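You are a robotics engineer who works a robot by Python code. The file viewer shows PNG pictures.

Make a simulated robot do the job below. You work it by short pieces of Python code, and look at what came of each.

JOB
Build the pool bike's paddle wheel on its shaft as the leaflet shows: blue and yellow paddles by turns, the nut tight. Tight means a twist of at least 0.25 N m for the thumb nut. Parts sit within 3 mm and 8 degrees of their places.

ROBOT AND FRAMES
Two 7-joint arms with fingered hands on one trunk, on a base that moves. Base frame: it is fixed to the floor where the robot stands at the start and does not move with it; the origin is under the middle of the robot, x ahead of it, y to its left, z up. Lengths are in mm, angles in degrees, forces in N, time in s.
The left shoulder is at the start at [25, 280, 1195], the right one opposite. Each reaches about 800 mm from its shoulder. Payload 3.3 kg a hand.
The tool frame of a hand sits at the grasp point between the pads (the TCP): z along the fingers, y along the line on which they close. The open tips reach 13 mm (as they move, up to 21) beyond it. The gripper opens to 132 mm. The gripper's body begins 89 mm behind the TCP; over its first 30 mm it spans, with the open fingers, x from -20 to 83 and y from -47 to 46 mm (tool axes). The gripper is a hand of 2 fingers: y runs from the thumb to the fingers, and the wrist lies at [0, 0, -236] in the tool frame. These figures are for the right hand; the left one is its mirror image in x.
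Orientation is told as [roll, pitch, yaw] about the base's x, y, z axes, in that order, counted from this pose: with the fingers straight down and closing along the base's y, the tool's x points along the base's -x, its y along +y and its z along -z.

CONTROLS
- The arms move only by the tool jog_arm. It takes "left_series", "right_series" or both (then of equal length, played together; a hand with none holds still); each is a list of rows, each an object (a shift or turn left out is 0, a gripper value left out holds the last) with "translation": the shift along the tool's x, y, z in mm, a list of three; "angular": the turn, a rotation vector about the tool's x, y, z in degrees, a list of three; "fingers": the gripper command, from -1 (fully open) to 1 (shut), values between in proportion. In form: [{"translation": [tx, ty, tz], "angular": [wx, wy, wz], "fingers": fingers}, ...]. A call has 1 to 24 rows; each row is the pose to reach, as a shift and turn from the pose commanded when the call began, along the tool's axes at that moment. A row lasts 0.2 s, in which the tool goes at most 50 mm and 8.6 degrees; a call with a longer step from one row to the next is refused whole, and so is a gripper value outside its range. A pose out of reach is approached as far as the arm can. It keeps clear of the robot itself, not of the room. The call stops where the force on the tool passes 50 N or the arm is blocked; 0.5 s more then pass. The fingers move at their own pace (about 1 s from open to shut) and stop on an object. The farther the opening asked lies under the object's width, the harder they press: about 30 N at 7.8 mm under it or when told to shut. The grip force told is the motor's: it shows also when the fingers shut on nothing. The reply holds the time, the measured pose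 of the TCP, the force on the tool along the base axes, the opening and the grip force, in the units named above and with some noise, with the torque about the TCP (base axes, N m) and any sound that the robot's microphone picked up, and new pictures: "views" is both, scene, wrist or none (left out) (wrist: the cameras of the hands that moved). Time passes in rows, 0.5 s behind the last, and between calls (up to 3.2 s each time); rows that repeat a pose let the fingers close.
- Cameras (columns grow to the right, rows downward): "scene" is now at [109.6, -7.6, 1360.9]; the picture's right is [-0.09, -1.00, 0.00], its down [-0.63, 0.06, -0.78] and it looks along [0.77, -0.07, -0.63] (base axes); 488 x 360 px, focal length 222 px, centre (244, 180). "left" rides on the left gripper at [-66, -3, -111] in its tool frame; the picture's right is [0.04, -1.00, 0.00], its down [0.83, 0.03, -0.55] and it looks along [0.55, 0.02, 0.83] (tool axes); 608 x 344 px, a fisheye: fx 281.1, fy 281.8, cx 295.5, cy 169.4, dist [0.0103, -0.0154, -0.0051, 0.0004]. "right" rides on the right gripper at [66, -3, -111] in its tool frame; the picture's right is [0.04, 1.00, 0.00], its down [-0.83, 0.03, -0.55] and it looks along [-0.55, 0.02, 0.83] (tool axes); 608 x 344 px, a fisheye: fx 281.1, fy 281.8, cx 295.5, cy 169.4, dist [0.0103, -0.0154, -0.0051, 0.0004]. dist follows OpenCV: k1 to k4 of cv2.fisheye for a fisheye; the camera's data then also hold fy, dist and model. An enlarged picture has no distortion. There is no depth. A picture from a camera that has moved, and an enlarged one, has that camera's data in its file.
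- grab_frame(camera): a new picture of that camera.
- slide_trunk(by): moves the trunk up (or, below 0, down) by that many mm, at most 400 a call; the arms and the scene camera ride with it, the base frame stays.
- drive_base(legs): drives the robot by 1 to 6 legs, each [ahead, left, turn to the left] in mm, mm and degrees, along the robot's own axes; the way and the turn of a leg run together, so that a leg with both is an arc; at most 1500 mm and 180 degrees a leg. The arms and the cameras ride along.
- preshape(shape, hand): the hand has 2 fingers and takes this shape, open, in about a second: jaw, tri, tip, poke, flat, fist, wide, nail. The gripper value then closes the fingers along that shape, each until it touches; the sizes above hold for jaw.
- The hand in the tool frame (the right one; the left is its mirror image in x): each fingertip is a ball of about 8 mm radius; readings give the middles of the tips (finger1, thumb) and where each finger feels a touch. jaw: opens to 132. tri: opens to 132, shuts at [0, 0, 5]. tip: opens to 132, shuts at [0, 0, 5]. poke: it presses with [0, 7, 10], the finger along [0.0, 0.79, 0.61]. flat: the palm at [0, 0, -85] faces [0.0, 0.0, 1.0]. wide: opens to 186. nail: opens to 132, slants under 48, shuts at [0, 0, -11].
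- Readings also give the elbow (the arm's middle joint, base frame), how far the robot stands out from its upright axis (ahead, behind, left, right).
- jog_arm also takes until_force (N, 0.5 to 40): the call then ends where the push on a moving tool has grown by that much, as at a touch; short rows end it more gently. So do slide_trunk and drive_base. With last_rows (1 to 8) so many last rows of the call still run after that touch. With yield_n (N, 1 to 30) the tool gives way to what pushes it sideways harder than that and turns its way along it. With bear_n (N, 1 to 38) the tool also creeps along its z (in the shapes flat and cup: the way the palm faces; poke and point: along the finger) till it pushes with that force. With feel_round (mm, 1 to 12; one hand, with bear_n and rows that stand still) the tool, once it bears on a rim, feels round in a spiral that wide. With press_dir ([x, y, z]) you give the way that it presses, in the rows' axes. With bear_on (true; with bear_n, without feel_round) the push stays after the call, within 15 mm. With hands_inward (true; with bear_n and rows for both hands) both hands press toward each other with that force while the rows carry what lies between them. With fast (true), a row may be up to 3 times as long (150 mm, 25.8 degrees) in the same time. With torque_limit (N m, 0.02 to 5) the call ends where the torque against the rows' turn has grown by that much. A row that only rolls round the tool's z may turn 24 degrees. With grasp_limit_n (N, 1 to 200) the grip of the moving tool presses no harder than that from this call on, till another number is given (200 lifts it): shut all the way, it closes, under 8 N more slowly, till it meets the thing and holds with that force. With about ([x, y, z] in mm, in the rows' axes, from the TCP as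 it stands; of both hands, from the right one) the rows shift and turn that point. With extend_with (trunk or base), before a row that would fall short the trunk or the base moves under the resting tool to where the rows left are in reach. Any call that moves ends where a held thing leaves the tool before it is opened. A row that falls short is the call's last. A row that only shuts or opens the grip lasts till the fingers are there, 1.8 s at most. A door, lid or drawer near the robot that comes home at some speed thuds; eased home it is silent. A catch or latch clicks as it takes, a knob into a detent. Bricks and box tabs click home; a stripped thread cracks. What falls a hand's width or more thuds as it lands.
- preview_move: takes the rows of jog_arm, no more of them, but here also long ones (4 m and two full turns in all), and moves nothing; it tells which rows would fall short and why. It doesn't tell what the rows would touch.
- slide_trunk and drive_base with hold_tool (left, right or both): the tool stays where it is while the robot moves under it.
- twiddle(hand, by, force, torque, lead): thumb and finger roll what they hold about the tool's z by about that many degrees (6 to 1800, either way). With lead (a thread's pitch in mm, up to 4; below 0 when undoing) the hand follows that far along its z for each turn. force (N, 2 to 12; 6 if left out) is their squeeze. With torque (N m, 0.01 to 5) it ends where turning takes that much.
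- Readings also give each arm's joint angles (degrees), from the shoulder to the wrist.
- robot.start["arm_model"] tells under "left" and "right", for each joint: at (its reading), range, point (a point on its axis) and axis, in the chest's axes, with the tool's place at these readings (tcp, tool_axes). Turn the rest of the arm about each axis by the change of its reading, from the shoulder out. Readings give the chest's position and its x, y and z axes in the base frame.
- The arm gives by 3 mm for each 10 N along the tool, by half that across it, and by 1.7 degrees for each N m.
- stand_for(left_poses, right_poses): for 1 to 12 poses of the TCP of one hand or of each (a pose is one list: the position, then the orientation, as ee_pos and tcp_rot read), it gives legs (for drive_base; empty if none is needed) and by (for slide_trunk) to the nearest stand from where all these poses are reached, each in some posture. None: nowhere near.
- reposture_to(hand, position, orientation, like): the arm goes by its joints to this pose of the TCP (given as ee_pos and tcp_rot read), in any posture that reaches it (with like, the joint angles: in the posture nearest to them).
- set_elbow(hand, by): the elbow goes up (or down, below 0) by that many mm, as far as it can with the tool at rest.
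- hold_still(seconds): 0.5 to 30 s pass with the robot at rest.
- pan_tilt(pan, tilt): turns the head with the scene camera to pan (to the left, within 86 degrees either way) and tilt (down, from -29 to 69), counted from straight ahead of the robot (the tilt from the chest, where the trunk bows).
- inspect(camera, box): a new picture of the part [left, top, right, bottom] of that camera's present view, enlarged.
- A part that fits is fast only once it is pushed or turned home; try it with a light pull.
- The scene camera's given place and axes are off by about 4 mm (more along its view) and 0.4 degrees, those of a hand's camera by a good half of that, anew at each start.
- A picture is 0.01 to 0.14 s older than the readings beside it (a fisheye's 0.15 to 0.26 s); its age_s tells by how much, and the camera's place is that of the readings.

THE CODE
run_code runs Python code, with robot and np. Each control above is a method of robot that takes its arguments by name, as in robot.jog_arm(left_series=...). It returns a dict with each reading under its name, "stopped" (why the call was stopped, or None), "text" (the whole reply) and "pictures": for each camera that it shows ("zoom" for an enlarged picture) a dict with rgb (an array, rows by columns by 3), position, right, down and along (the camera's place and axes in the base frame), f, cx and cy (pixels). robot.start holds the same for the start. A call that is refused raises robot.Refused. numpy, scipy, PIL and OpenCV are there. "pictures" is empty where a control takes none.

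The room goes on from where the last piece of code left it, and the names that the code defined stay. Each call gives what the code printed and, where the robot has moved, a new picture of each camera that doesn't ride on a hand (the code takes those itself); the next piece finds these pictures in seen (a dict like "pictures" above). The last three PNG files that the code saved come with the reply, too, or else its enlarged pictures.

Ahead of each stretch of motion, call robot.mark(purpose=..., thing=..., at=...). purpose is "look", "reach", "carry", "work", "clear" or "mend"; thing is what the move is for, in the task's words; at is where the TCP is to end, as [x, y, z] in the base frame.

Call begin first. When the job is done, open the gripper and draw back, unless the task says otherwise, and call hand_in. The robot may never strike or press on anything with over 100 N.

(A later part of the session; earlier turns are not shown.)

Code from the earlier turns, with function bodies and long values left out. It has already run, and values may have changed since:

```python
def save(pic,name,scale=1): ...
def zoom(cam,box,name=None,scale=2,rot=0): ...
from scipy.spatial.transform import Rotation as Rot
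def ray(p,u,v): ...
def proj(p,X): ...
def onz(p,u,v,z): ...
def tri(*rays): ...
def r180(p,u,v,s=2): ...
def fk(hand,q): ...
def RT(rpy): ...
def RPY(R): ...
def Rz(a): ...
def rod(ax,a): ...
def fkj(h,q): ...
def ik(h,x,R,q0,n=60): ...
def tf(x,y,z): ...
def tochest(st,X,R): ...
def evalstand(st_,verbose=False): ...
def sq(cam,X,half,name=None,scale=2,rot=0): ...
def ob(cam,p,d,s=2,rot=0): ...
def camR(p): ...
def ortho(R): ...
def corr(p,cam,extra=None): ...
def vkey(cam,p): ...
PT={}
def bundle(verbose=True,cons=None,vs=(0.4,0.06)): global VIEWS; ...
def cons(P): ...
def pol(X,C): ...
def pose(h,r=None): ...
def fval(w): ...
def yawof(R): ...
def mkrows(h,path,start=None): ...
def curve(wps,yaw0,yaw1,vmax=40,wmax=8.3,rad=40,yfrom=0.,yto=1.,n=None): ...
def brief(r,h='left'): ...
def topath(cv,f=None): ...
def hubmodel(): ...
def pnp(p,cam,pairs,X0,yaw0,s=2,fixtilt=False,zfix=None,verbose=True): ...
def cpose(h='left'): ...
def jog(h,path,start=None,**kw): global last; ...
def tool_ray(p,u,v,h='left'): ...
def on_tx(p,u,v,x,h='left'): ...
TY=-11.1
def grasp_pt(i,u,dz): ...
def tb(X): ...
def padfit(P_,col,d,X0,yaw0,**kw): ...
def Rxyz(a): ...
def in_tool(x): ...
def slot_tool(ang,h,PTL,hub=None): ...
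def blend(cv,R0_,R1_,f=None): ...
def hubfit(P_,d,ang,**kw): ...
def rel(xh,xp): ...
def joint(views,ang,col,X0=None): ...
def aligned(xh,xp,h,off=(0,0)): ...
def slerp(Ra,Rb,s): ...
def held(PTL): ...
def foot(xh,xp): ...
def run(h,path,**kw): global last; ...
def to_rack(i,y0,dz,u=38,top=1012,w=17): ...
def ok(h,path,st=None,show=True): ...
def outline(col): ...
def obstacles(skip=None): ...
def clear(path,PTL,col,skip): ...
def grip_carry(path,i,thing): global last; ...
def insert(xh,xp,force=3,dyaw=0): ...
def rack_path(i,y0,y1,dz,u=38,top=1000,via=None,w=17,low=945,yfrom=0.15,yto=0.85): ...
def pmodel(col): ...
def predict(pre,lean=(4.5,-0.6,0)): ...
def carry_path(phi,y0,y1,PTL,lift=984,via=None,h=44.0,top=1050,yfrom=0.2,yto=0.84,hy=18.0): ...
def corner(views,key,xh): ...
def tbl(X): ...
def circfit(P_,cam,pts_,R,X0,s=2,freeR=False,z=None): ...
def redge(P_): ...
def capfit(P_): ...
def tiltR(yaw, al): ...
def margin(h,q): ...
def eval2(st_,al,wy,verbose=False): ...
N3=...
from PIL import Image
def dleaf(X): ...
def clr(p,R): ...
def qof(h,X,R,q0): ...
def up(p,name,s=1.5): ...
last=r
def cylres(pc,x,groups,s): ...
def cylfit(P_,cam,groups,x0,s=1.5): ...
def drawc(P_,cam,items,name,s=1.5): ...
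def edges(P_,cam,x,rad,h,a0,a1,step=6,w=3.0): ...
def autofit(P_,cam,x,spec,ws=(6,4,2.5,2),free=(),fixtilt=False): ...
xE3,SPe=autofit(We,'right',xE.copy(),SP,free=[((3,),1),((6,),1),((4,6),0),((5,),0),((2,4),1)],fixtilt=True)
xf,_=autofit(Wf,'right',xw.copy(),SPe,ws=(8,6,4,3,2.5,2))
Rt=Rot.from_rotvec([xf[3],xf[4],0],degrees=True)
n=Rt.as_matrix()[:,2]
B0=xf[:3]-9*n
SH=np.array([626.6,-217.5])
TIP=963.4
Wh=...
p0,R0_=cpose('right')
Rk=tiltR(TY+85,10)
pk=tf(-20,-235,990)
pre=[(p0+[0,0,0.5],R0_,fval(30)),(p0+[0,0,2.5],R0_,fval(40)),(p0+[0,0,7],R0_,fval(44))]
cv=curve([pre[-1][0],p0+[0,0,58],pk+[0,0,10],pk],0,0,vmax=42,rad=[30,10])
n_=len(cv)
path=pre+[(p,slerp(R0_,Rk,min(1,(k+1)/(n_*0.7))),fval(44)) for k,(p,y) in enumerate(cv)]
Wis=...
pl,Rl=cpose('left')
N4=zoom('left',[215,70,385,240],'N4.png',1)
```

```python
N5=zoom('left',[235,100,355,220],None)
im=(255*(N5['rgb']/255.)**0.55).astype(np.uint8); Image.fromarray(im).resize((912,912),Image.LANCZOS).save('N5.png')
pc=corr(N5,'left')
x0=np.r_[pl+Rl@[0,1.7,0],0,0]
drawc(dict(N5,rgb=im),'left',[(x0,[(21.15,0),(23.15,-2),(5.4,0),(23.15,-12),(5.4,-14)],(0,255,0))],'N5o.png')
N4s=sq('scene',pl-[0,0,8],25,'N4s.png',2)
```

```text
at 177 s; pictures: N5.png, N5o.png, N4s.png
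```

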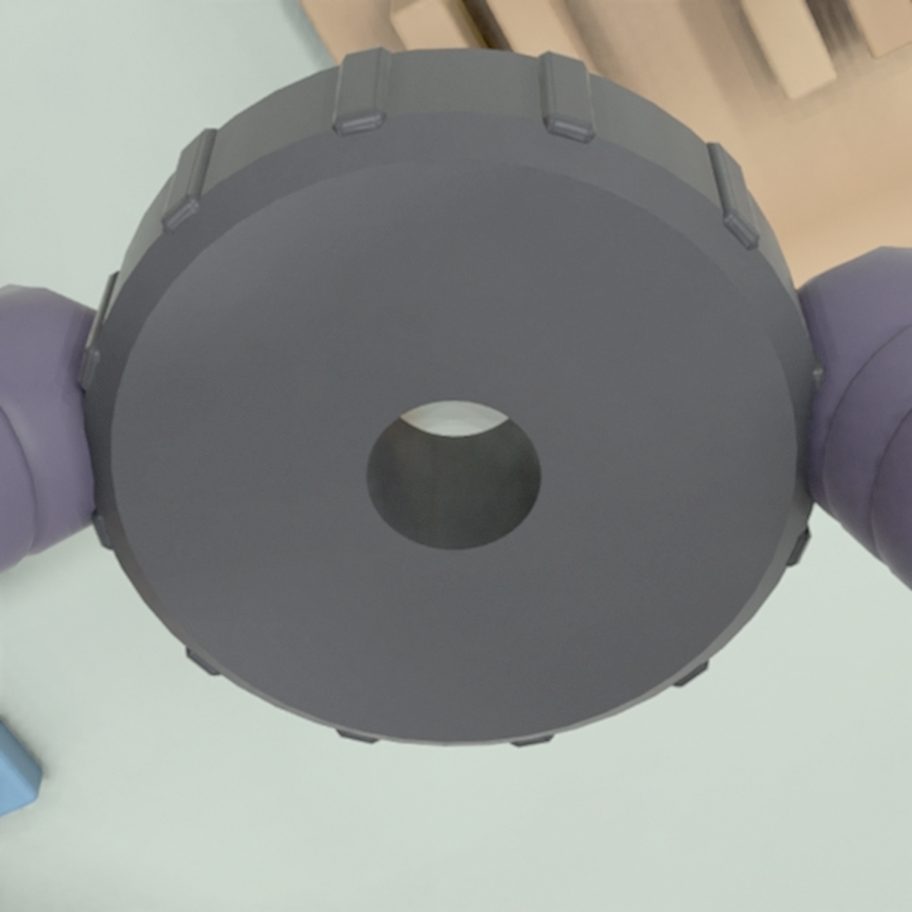

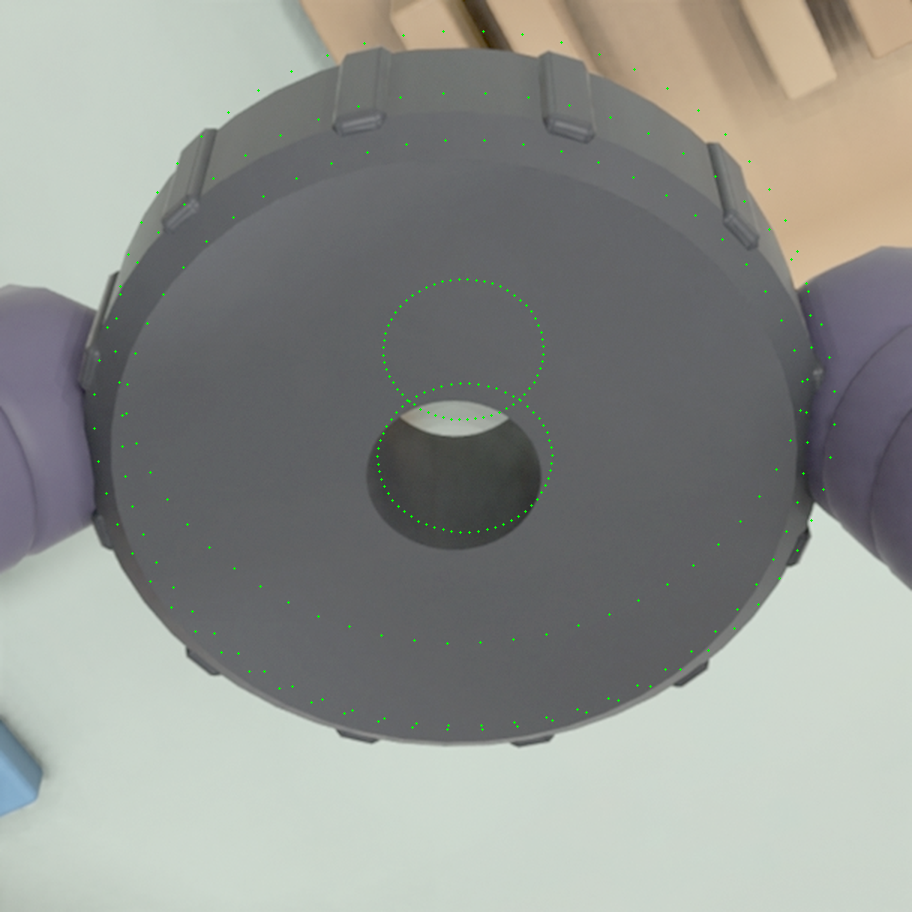

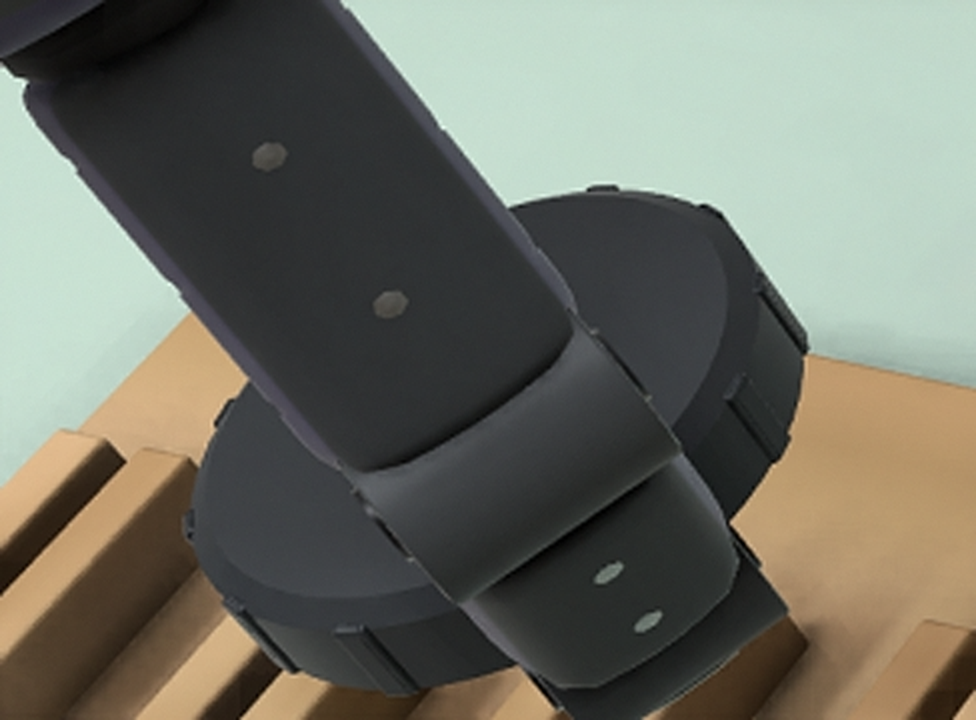

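```python
SPN=[(21.15,0,-80,80),(23.15,-2,-5,5),(5.4,0,0,354),(23.15,-12,-6,6),(5.4,-14,150,210),(21.15,0,100,140),(21.15,0,220,260)]
x0=np.r_[pl+Rl@[1.2,2.3,0],0,0]
xn,SPN2=autofit(dict(N5,rgb=im),'left',x0,SPN,ws=(8,6,4,3,2),free=[((2,4),0),((4,),1)])
NT=Rl.T@(xn[:3]-pl); nn=Rl.T@Rot.from_rotvec([xn[3],xn[4],0],degrees=True).as_matrix()[:,2]
print('nut top in tool',NT,'axis in tool',nn,np.degrees(nn[:2]))
drawc(dict(N5,rgb=im),'left',[(xn,[(s[0],s[1]) for s in SPN2],(0,255,0))],'N5o.png')
for yw in (110,140,170):
    print(yw,qof('left',[625,-216.6,985],RT([0,0,yw]),last['left_joint angles']),qof('left',[625,-216.6,972],RT([0,0,yw]),last['left_joint angles']))
```

```text
x [ 591.9    17.86 1054.27    0.37   -0.34    5.42  -13.94] med 0.019 [26, 2, 60, 3, 11, 7, 7]
nut top in tool [ 0.88  2.41 -0.63] axis in tool [ 0.  0. -1.] [0.09 0.24]
110 (array([ 114.,   -8., -114.,   83.,  -66.,   26.,   15.]), 0.0, 15) (array([ 112.,   -8., -114.,   82.,  -66.,   24.,   15.]), 0.0, 15)
140 (array([ 114.,   -8., -114.,   83.,  -66.,   26.,   45.]), 0.0, 15) (array([ 112.,   -8., -114.,   82.,  -66.,   24.,   45.]), 0.0, 15)
170 (array([ 114.,   -8., -113.,   83.,  -66.,   26.,   75.]), 0.0, 15) (array([ 112.,   -8., -113.,   82.,  -66.,   24.,   75.]), 0.0, 15)
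at 177 s; pictures: N5o.png
```

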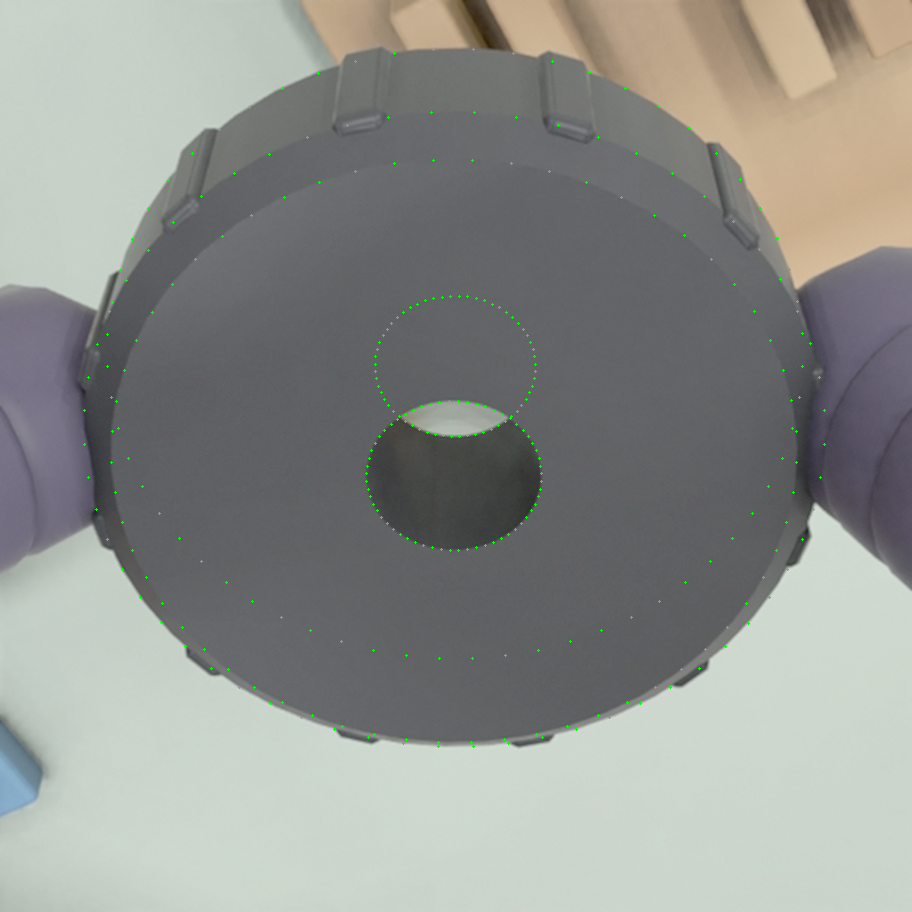

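```python
pl,Rl=cpose('left')
YN=220.
Rn=RT([0,0,YN])
tg=np.array([625.0,-216.6,963.8+22+7])-Rn@NT
cv=curve([pl,tg+[0,8,32],tg],yawof(Rl),YN,vmax=36,rad=[40],yto=0.85)
path=topath(cv); path+=[path[-1]]*2
print(len(path),yawof(Rl),[tuple(int(v) for v in p.round()) for p,R,f in path])
if ok('left',path):
    robot.mark(purpose='carry',thing='thumb nut',at=[float(x) for x in tg-[0,0,8]])
    r=run('left',path)
    Na=zoom('left',[215,30,385,220],None); Image.fromarray((255*(Na['rgb']/255.)**0.7).astype(np.uint8)).resize((912,912),Image.LANCZOS).save('Na.png')
    Nar=sq('right',[625,-216.6,968],32,'Nar.png',1.5,rot=180)
    Nas=sq('scene',[625,-216.6,968],25,'Nas.png',2)
```

```text
13 143.26093204144178 [(594, 7, 1052), (597, -12, 1049), (600, -36, 1046), (604, -63, 1043), (607, -91, 1039), (611, -120, 1035), (615, -149, 1032), (619, -175, 1028), (621, -197, 1019), (623, -210, 1005), (623, -215, 992), (623, -215, 992), (623, -215, 992)]
every row is in reach
t 180.3 stopped: None | pos [622.7, -214.5, 993.2] rot [-0.2, 0.1, -140.1] F [-0.3, -0.5, -0.7] T [0.03, 0.0, 0.03] w 40.2 gf 15.2 tips [[0.0, 28.3, 4.5], [-0.2, -25.6, 3.8]] q [114.4, -6.5, -109.9, 84.7, -69.6, 25.1, 125.5] chest [261.1, -286.4, 1239.9]
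   >> left_mean force: [-0.16, -0.04, -0.69]
   >> left_touch: [[0.2, 24.0, 5.1], [0.3, -21.6, 3.1]]
   >> left joints allow a turn about the tool's z of: [140.0, -50.0]
   cpose [ 622.41 -214.54  991.96] [  -0.14    0.15 -140.01]  target [ 622.77 -215.32  992.17] [   0.    0. -140.]
at 180 s; pictures: scene, Na.png, Nar.png, Nas.png
```

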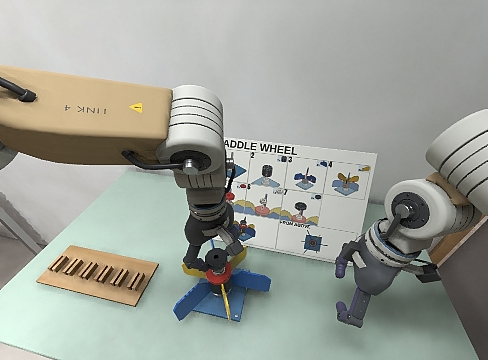

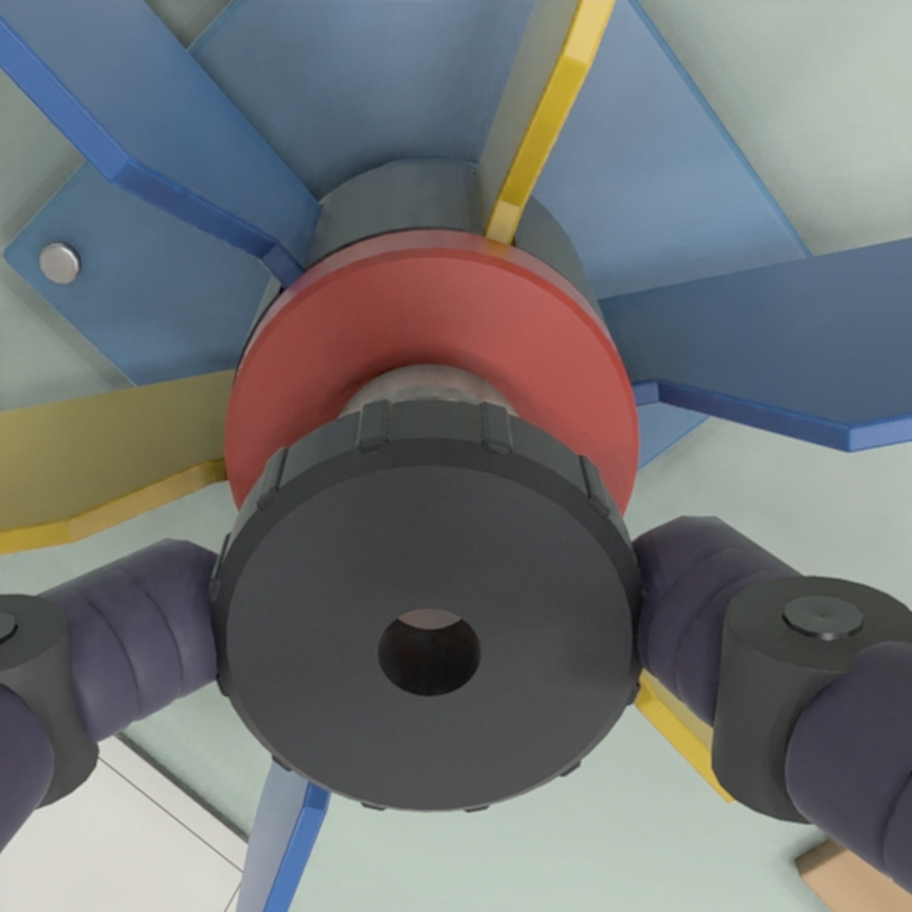

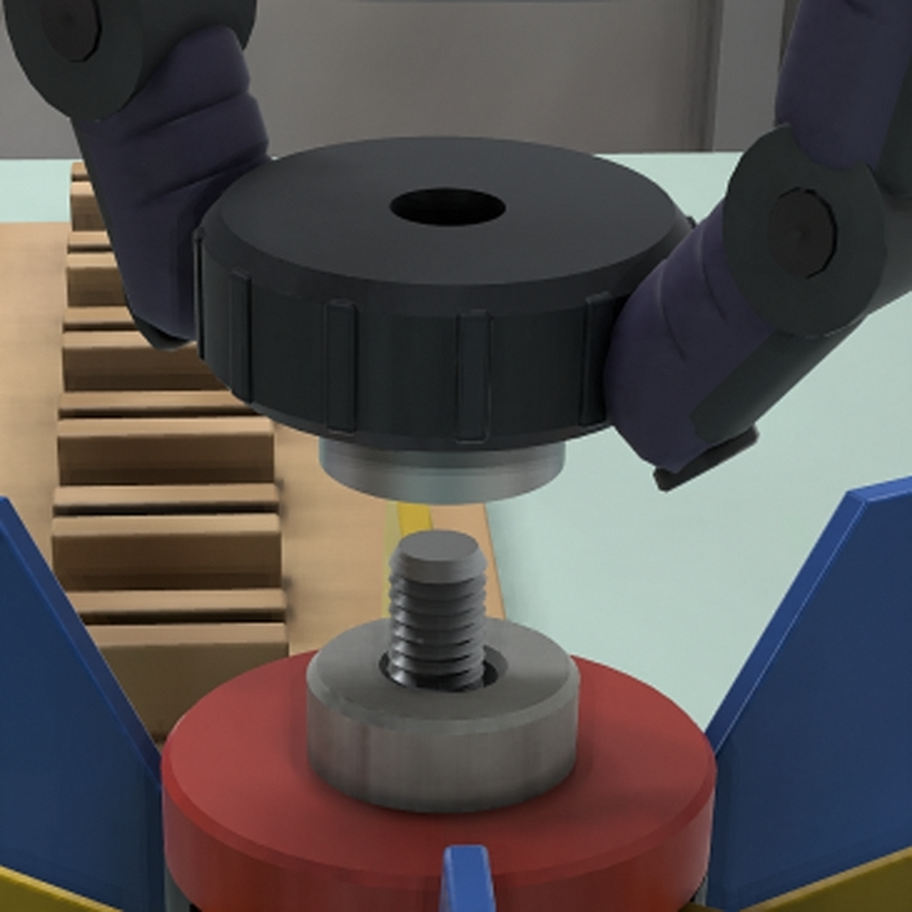

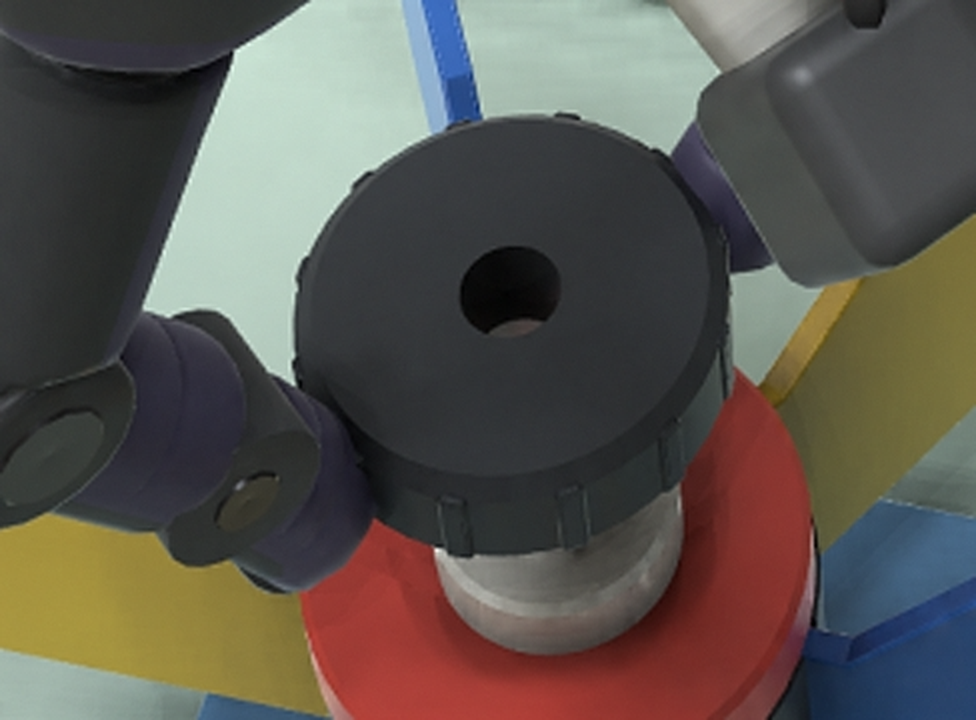

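```python
S0_=np.array([625.0,-216.6])
def onplane(pc,u,v):
    o,d=ray(pc,u,v); nrm=np.r_[S0_-o[:2],0]; nrm/=np.linalg.norm(nrm)
    X=o+d*((np.r_[S0_,0]-o)@nrm)/(d@nrm); lat=np.array([nrm[1],-nrm[0],0])
    return round(float((X-np.r_[S0_,0])@lat),2),round(float(X[2]),2),lat[:2]
pcr=corr(Nar,'right'); f180=lambda u,v:((912-u)/1.5,(912-v)/1.5)
for n_,(u,v) in dict(nuttop=(447.5,206.5),collar=(442.5,457),tip=(438,547),shaftlow=(436.5,668),washer=(443,668),cap=(439.5,762)).items():
    print(n_,onplane(pcr,*f180(u,v)))
# left camera
g=lambda P_,gm:dict(P_,rgb=(255*(P_['rgb']/255.)**gm).astype(np.uint8))
pl,Rl=cpose('left')
xn2,_=autofit(g(Na,0.55),'left',np.r_[pl+Rl@NT,0,0],SPN2,ws=(5,4,3,2))
xc2,_=autofit(Na,'left',np.array([625.0,-216.6,941.6,0,0]),[(29,0,-95,-60),(29,0,-30,10),(29,0,40,95)],ws=(8,6,4,3,2),fixtilt=True)
drawc(Na,'left',[(xn2,[(s[0],s[1]) for s in SPN2],(0,255,0)),(xc2,[(29,0),(28,1)],(0,255,255))],'Nao.png')
# scene camera: shaft against cap before, nut against cap now
pcs0=corr(Wis,'scene'); pcs=corr(Nas,'scene')
print('scene before: tip',onplane(pcs0,550/2,358/2)[:2],'cap',onplane(pcs0,(273+848)/4,485/2)[:2],'washer',onplane(pcs0,558/2,420/2)[:2])
print('scene now: nut',onplane(pcs,510/2,291/2))
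xs0,_=autofit(Wis,'scene',np.r_[onz(pcs0,560/2,470/2,941.6),0,0],[(29,0,70,290)],ws=(10,8,6,4,3,2),fixtilt=True)
xs1,_=autofit(Nas,'scene',np.r_[onz(pcs,556/2,560/2,941.6),0,0],[(29,0,-85,-50),(29,0,60,120)],ws=(10,8,6,4,3,2),fixtilt=True)
xs2,_=autofit(g(Nas,0.55),'scene',np.r_[onz(pcs,510/2,291/2,992.6),0,0],[(5.42,0,0,354),(21.15,0,-60,80),(21.15,0,150,230)],ws=(6,4,3,2),fixtilt=True)
print('tip before',onz(pcs0,550/2,358/2,xs0[2]+22.2))
drawc(Nas,'scene',[(xs2,[(5.42,0),(21.15,0)],(0,255,0)),(xs1,[(29,0)],(0,255,255))],'Naso.png',s=2)
```

```text
nuttop (-0.03, 993.82, array([ 0.97, -0.26]))
collar (0.01, 971.74, array([ 0.97, -0.26]))
tip (-0.24, 963.21, array([ 0.97, -0.26]))
shaftlow (-0.14, 951.19, array([ 0.97, -0.26]))
washer (0.53, 951.2, array([ 0.97, -0.26]))
cap (0.39, 941.4, array([ 0.97, -0.26]))
x [ 624.78 -215.64  992.49    0.32    0.11] med 0.037 [27, 2, 59, 3, 11, 7, 6]
x [ 624.95 -214.95  940.83   -0.     -0.  ] med 0.008 [6, 7, 10]
scene before: tip (-0.13, 962.61) cap (-0.8, 938.72) washer (-0.17, 951.03)
scene now: nut (-1.86, 993.64, array([ 0.23, -0.97]))
x [ 624.49 -216.1   942.76    0.      0.  ] med 0.046 [37]
x [ 625.27 -215.76  941.66   -0.     -0.  ] med 0.004 [5, 10]
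x [ 626.67 -214.3   990.18   -0.     -0.  ] med 0.051 [59, 24, 8]
tip before [ 623.62 -216.79  964.96]
at 180 s; pictures: Nao.png, Naso.png
```

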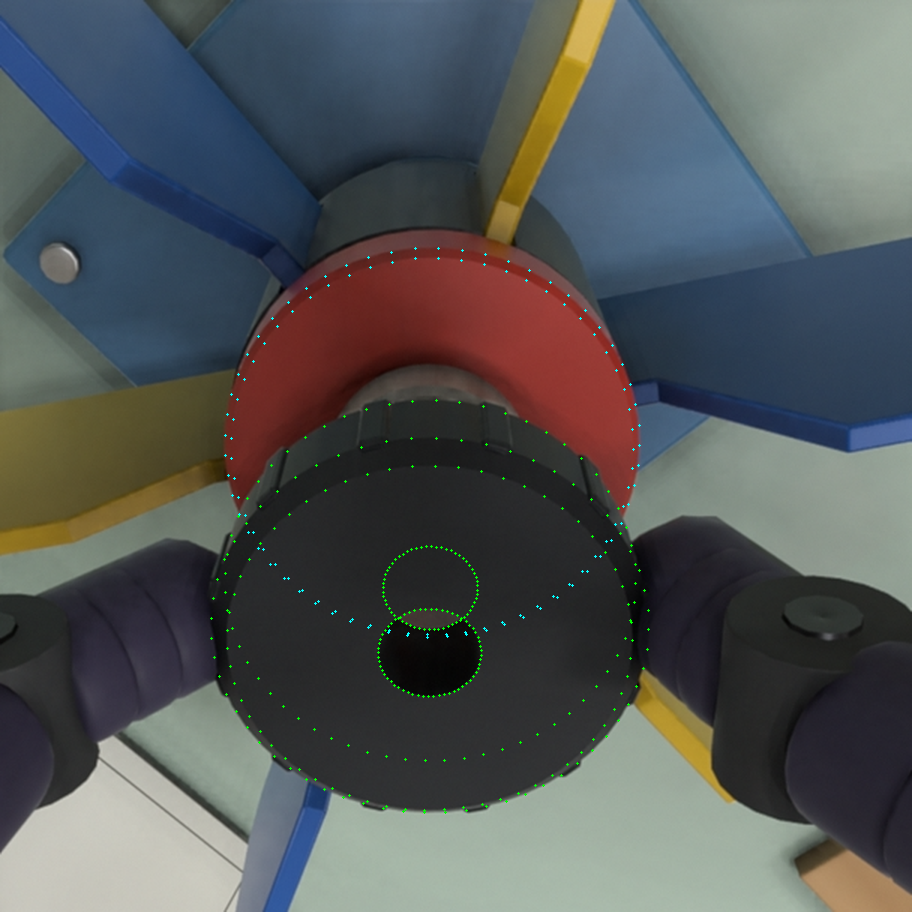

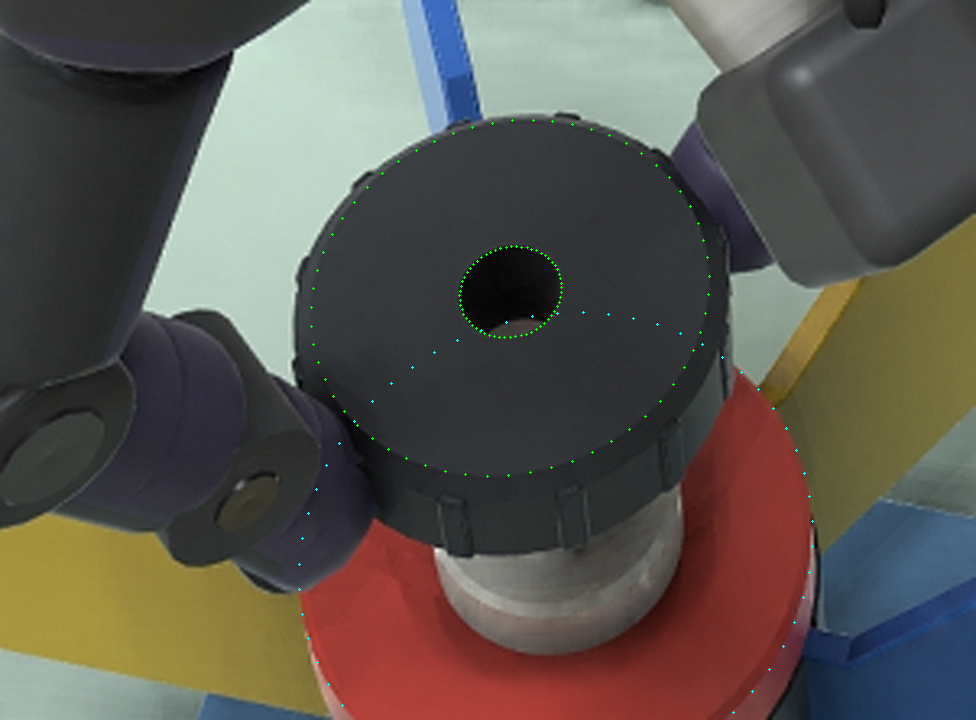

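```python
Nbs=sq('scene',[625,-216.6,915],50,'Nbs.png',2)
Nbr=sq('right',[625,-216.6,920],75,'Nbr.png',1.5,rot=180)
Nbl=zoom('left',[190,0,410,220],'Nbl.png',1.5)
for n_,P_,cam in (('s',Nas,'scene'),('s2',Nbs,'scene'),('l',Na,'left'),('l2',Nbl,'left'),('r',Nar,'right'),('r2',Nbr,'right')):
    print(n_,np.array(P_['position']),P_.get('age_s'),P_['f'],P_['cx'],P_['cy'],np.round(P_['right'],4).tolist())
```

```text
s [ 361.6 -284.4 1406.4] 0.053 2159.7 526.2 -603.2 [0.0176, -0.9998, -0.0009]
s2 [ 361.6 -284.4 1406.4] 0.053 1079.9 375.4 -272.4 [0.0176, -0.9998, -0.0009]
l [ 570.  -255.2 1102.8] 0.174 813.6 288.2 455.2 [-0.6105, 0.792, 0.0024]
l2 [ 570.  -255.2 1102.8] 0.174 639.4 289.7 477.3 [-0.6105, 0.792, 0.0024]
r [ 540.4 -528.2 1087.6] 0.206 2119.4 368.1 -747.7 [-0.9721, 0.2347, -0.0037]
r2 [ 540.4 -528.2 1087.6] 0.206 955.5 331.0 -59.9 [-0.9721, 0.2347, -0.0037]
at 180 s; pictures: Nbs.png, Nbr.png, Nbl.png
```

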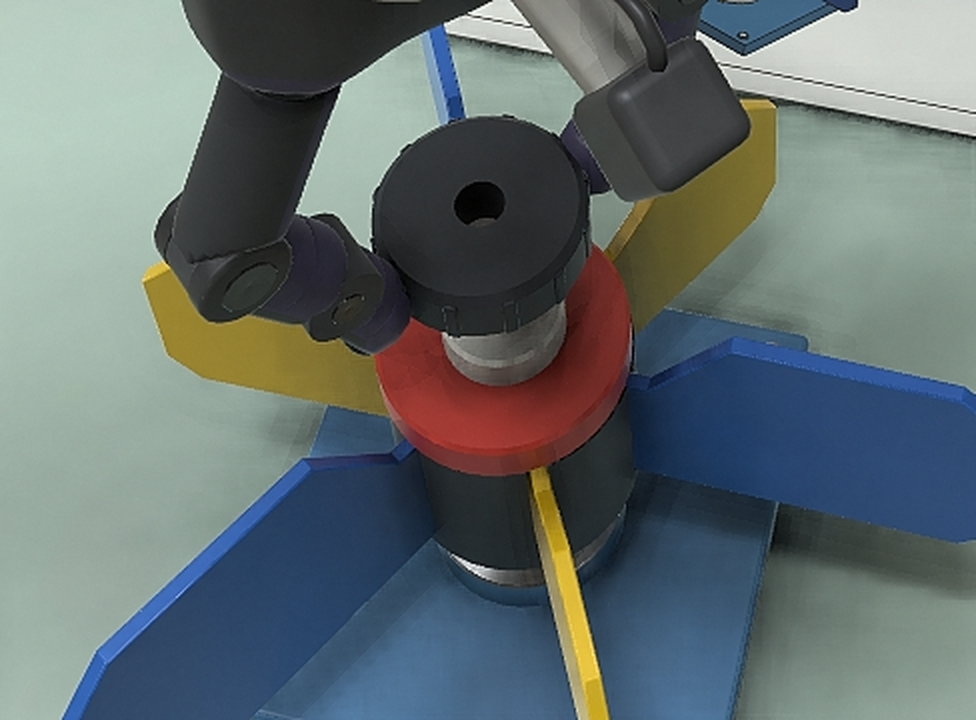

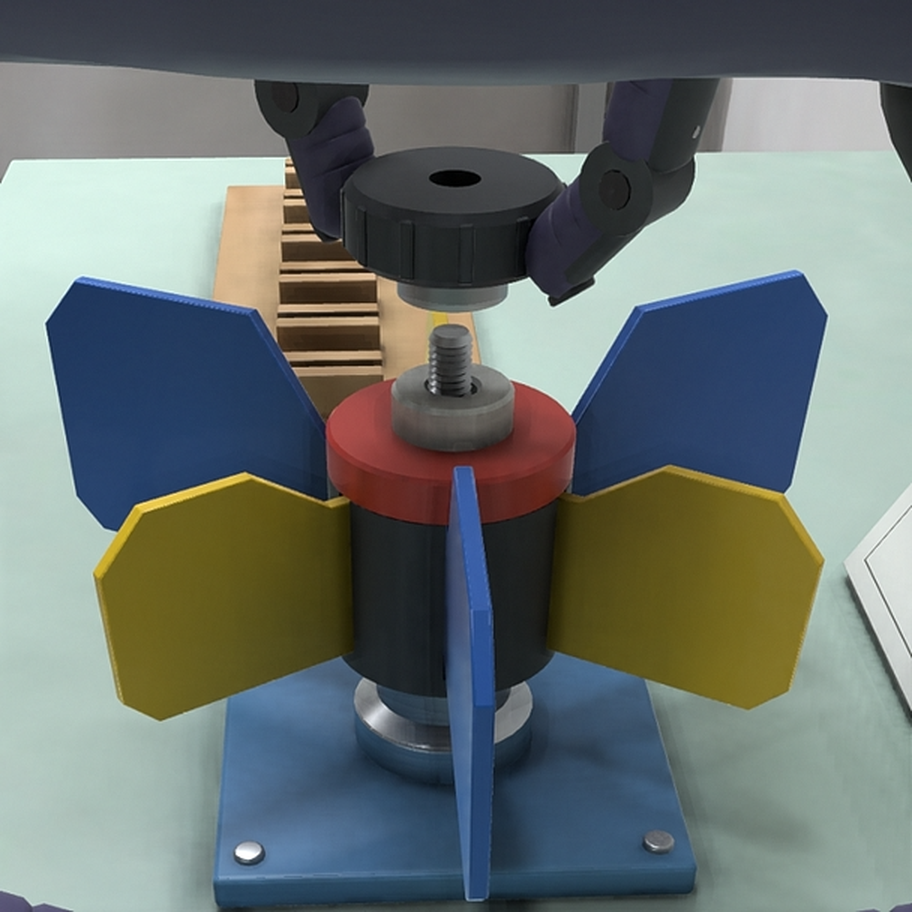

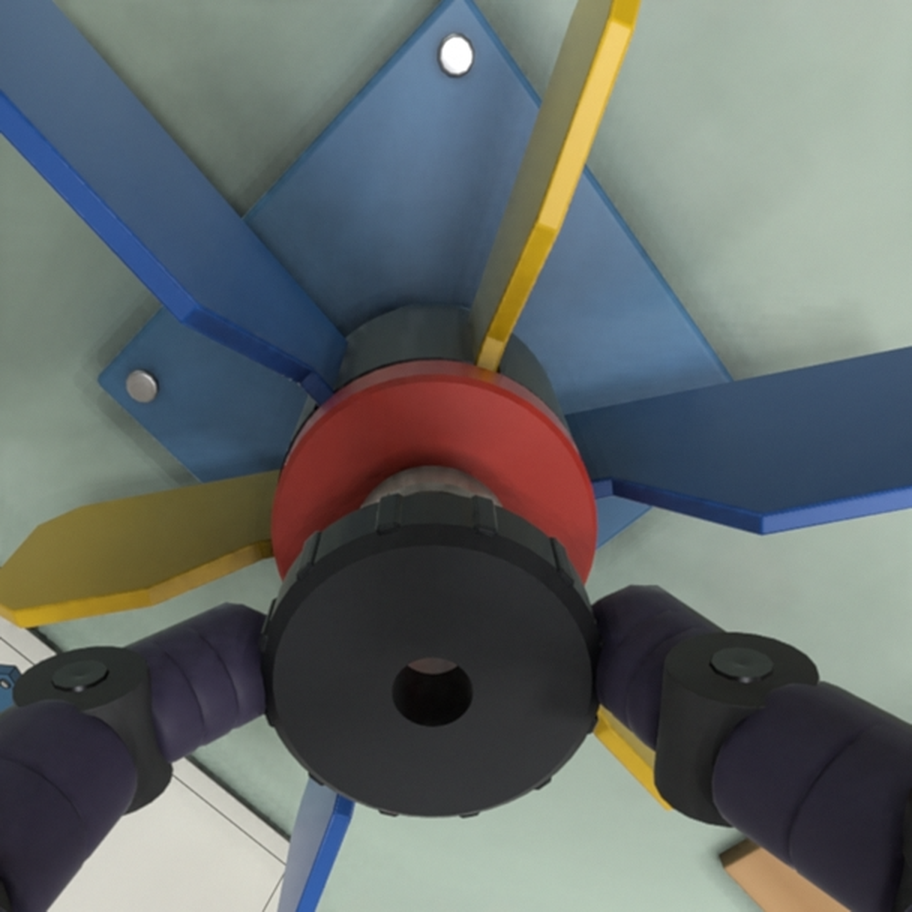

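```python
pcl=corr(Nbl,'left')
for k,(u,v) in dict(NR=(456,55),FR=(141,386)).items():
    X=onz(pcl,u/1.5,v/1.5,859.7); print(k,X,X-PT[k])
pcr2=corr(Nbr,'right')
for k,(u,v) in dict(NR=(248,851),FR=(657,840)).items():
    X=onz(pcr2,*f180(u,v),859.7); print('right',k,X,X-PT[k])
# hub bottom circle and cap in each camera
xh1,_=autofit(g(Nbl,0.6),'left',np.array([625.0,-215.5,888.,0,0]),[(29,0,-35,20),(29,0,45,70)],ws=(10,8,6,4,3,2),fixtilt=True)
xc3,_=autofit(Nbl,'left',xc2.copy(),[(29,0,-95,-60),(29,0,-30,10),(29,0,40,95),(28,1,-80,80)],ws=(3,2),fixtilt=True)
xr3,_=autofit(Nar,'right',np.array([625.3,-216.6,940.6,0,0]),[(29,0,-90,-10),(29,0,15,90),(28,1,-80,-10),(28,1,15,80),(28,1,110,145),(28,1,215,250)],ws=(8,6,4,3,2),fixtilt=True)
xr4,_=autofit(g(Nar,0.55),'right',np.array([625.,-216.6,993.8,0,0]),[(5.42,0,0,354),(21.15,0,-90,35),(21.15,0,110,220),(23.15,-2,-60,35)],ws=(6,4,3,2),fixtilt=True)
xs3,_=autofit(Nbs,'scene',xs1.copy(),[(29,0,-85,85),(28,1,-80,80),(29,0,85,120)],ws=(4,3,2),fixtilt=True)
xs4,_=autofit(g(Nbs,0.55),'scene',xs2.copy(),[(5.42,0,0,354),(21.15,0,-60,80),(21.15,0,150,230)],ws=(3,2),fixtilt=True)
drawc(Nbs,'scene',[(xs3,[(29,0),(29,-9),(29,-53),(21,-72),(21,-82)],(0,255,0))],'o1.png',s=2)
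drawc(Nbl,'left',[(xc3,[(29,0),(29,-9),(29,-53)],(0,255,0))],'o2.png')
# joint: nut relative to cap from the three pairs of rays
from numpy.linalg import lstsq
A_=[];b_=[]
for cam,P_,xc,xn_ in (('left',Na,xc3,xn2),('right',Nar,xr3,xr4),('scene',Nbs,xs3,xs4)):
    o=corr(P_,cam)['position']; d=xn_[:3]-o; d/=np.linalg.norm(d); Pm=np.eye(3)-np.outer(d,d)
    dc=xc[:3]-o; dc/=np.linalg.norm(dc); xc_=xc[:3]+dc*((np.array([625.2,-216.2,941.2])-xc[:3])@dc)
    print(cam,'nut-cap',xn_[:3]-xc[:3],xn_[:3]-xc_)
    A_.append(Pm); b_.append(Pm@(xn_[:3]-xc_))
so=lstsq(np.vstack(A_),np.concatenate(b_),rcond=None)[0]; print(so,np.vstack(A_)@so-np.concatenate(b_))
```

```text
NR [ 564.33 -255.65  859.7 ] [-0.9   1.05  0.03]
FR [ 664.03 -275.42  859.7 ] [-1.16  0.9   0.02]
right NR [ 564.69 -257.87  859.7 ] [-0.54 -1.17  0.03]
right FR [ 664.37 -277.19  859.7 ] [-0.81 -0.87  0.02]
x [ 618.5  -217.09  915.13    0.      0.  ] med 0.045 [8, 4]
x [ 624.94 -214.96  940.92   -0.     -0.  ] med 0.005 [6, 7, 9, 20]
x [ 625.63 -215.3   941.02   -0.     -0.  ] med 0.041 [14, 13, 12, 11, 6, 6]
x [ 626.01 -212.72  992.61    0.05    0.  ] med 0.087 [60, 20, 19, 16]
x [ 625.24 -215.77  941.75   -0.     -0.  ] med 0.006 [28, 12, 6]
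x [ 626.91 -214.25  989.79   -0.     -0.  ] med 0.103 [54, 24, 9]
left nut-cap [-0.17 -0.68 51.57] [-0.02 -0.56 51.13]
right nut-cap [ 0.38  2.57 51.59] [ 0.61  3.43 51.19]
scene nut-cap [ 1.67  1.52 48.04] [ 1.47  1.47 48.4 ]
[-0.39  0.13 51.87] [-0.14  0.88  0.27 -0.13 -0.06 -0.31  0.27 -0.82  0.04]
at 180 s; pictures: o1.png, o2.png
```

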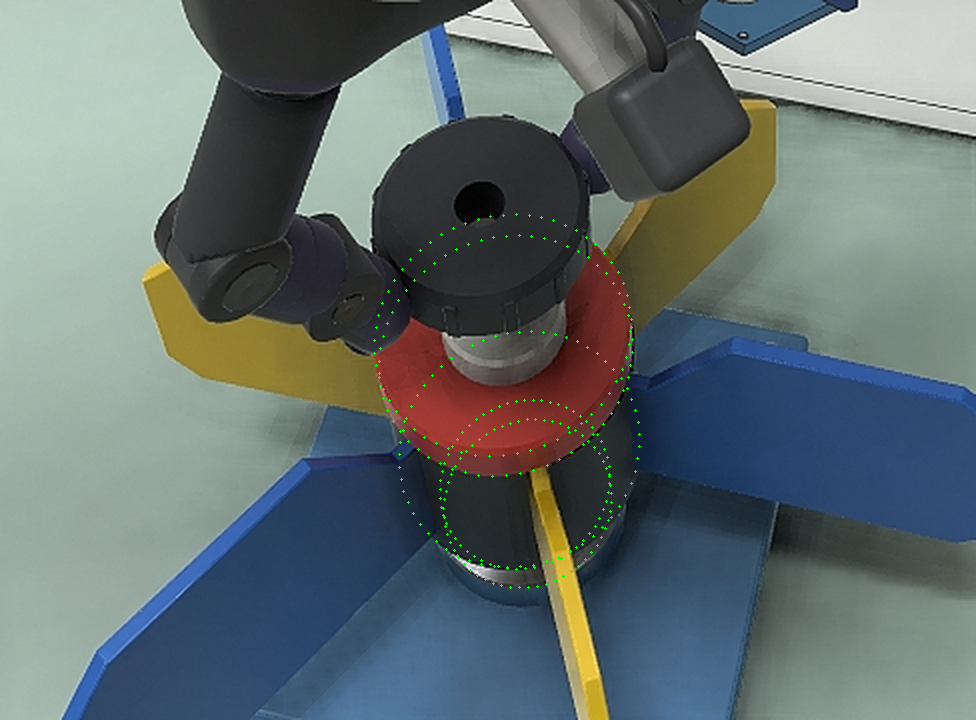

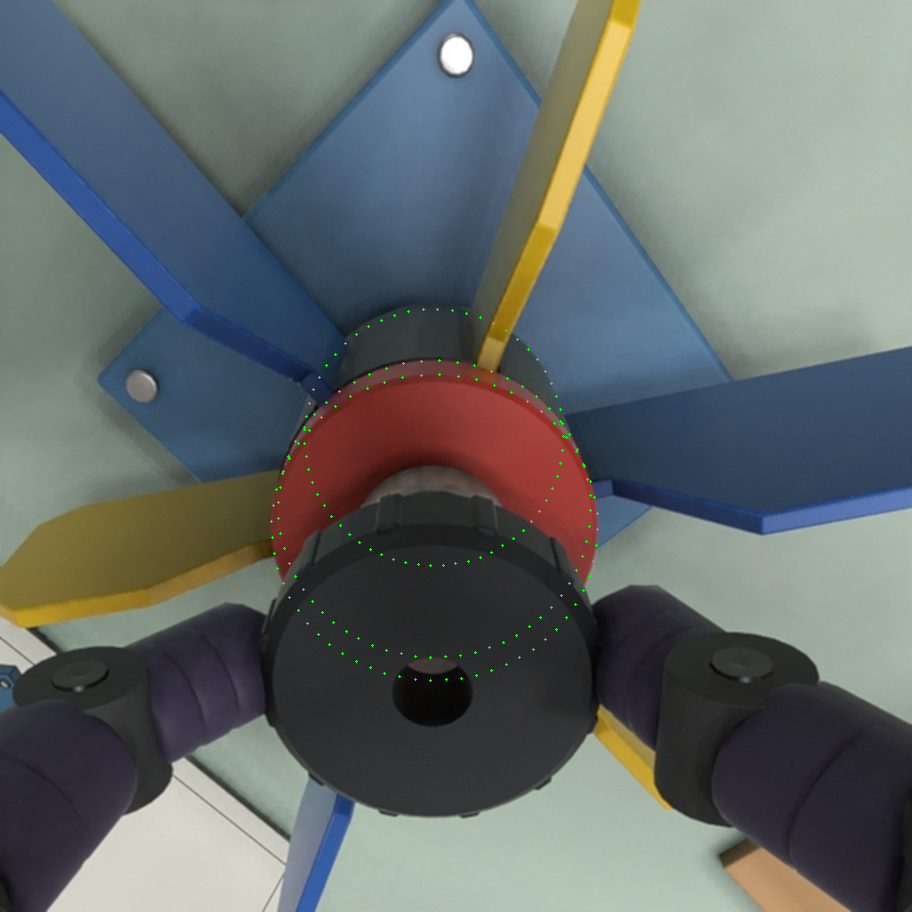

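```python
pl,Rl=cpose('left')
Rn=RT([0,0,YN])
base=pl+[-0.25,0.25,0]
path=[(base+[0,0,-dz],Rl,None) for dz in (3.5,6.5,8,9.2,10.4,11.6,12.8,14,15.5,17,18.5)]
if ok('left',path):
    r=jog('left',path,until_force=2.5); print(r.get('left_touch'))
    Nc=zoom('left',[215,30,385,220],None); up(g(Nc,0.7),'Nc.png')
    Ncr=sq('right',[625,-216.6,968],32,'Ncr.png',1.5,rot=180)
```

```text
every row is in reach
t 182.1 stopped: stopped in row 6 (left hand): the force on the tool changed by as much as was asked; the commanded pose now lies on the row's line, as far along as the tool got | pos [623.3, -214.8, 984.4] rot [-0.2, 0.0, -140.1] F [0.0, -1.4, 0.5] T [0.01, -0.01, 0.01] w 40.5 gf 14.7 tips [[0.0, 29.4, 3.7], [-0.2, -25.6, 3.8]] q [113.2, -6.6, -110.3, 84.7, -69.2, 23.9, 125.6] chest [261.1, -286.4, 1239.9]
   >> left_touch: [[-0.5, 24.2, 4.0], [-0.3, -21.5, 3.8]]
   >> left joints allow a turn about the tool's z of: [140.0, -50.0]
   >> stopped in row 6 (left hand): the force on the tool changed by as much as was asked; the commanded pose now lies on the row's line, as far along as the tool got
   cpose [ 623.09 -215.26  983.15] [  -0.12    0.13 -139.98]  target [ 622.16 -214.29  973.46] [  -0.14    0.15 -140.01]
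[[-0.5, 24.2, 4.0], [-0.3, -21.5, 3.8]]
at 182 s; pictures: scene, Nc.png, Ncr.png
```

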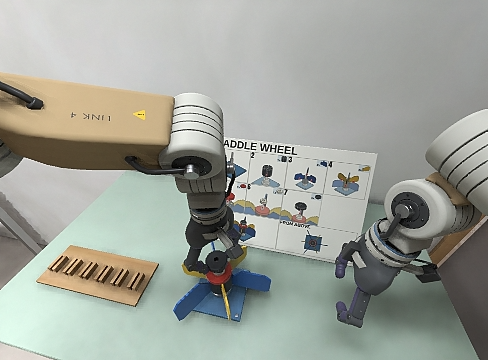

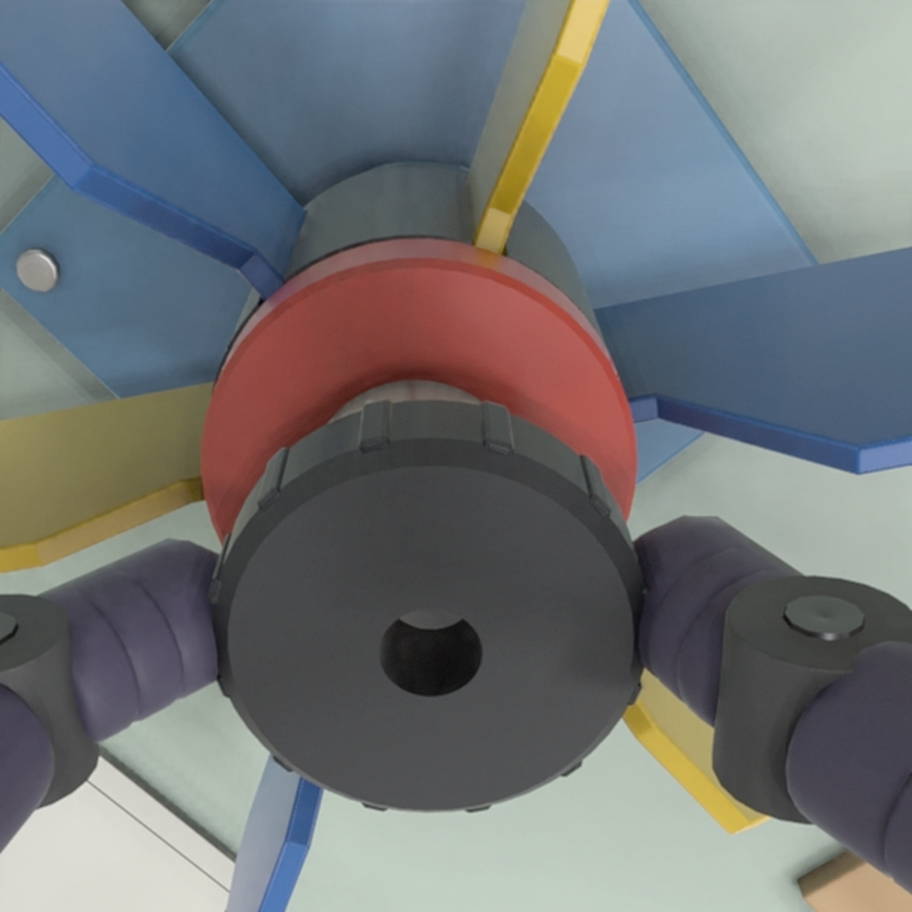

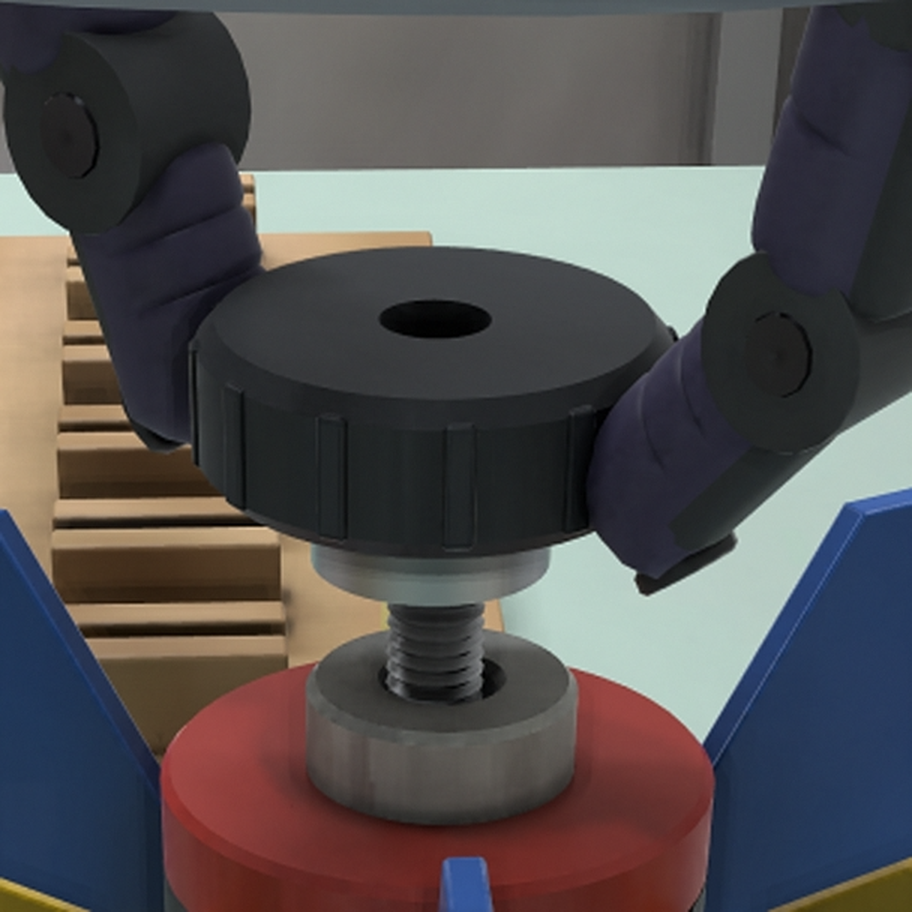

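```python
def nutstate(Pl,Pr,verbose=True):
    pl,Rl=cpose('left')
    xn_,_=autofit(g(Pl,0.55),'left',np.r_[pl+Rl@NT,0,0],SPN2,ws=(6,5,4,3,2))
    return xn_
xn3=nutstate(Nc,Ncr)
pcl=corr(Nc,'left')
xc4,_=autofit(Nc,'left',np.r_[onz(pcl,419/1.5,465/1.5,941),0,0],[(29,0,-95,-60),(29,0,-30,10),(29,0,40,95),(28,1,-80,80)],ws=(10,8,6,4,3,2),fixtilt=True)
print('nut-cap now',xn3[:3]-xc4[:3],'before',xn2[:3]-xc3[:3])
print('screw FR',onz(pcl,37/1.5,269/1.5,859.7),'before',onz(corr(Na,'left'),59/1.5,262/1.5,859.7))
pcr=corr(Ncr,'right')
for n_,(u,v) in dict(nuttop=(435.5,318.5),collar=(431.5,560),shaftlow=(435,680),washer=(441.5,680)).items():
    print(n_,onplane(pcr,*f180(u,v))[:2])
```

```text
x [ 625.36 -216.25  983.77    0.21    0.11] med 0.041 [27, 2, 60, 3, 11, 7, 6]
x [ 623.93 -219.2   942.      0.      0.  ] med 0.128 [2, 7, 4, 10]
nut-cap now [ 1.42  2.94 41.77] before [-0.17 -0.68 51.57]
screw FR [ 664.8  -278.19  859.7 ] before [ 663.84 -275.47  859.7 ]
nuttop (-1.07, 985.38)
collar (-1.0, 963.16)
shaftlow (-0.4, 951.21)
washer (0.27, 951.22)
at 182 s; pictures: none, as the robot has not moved
```

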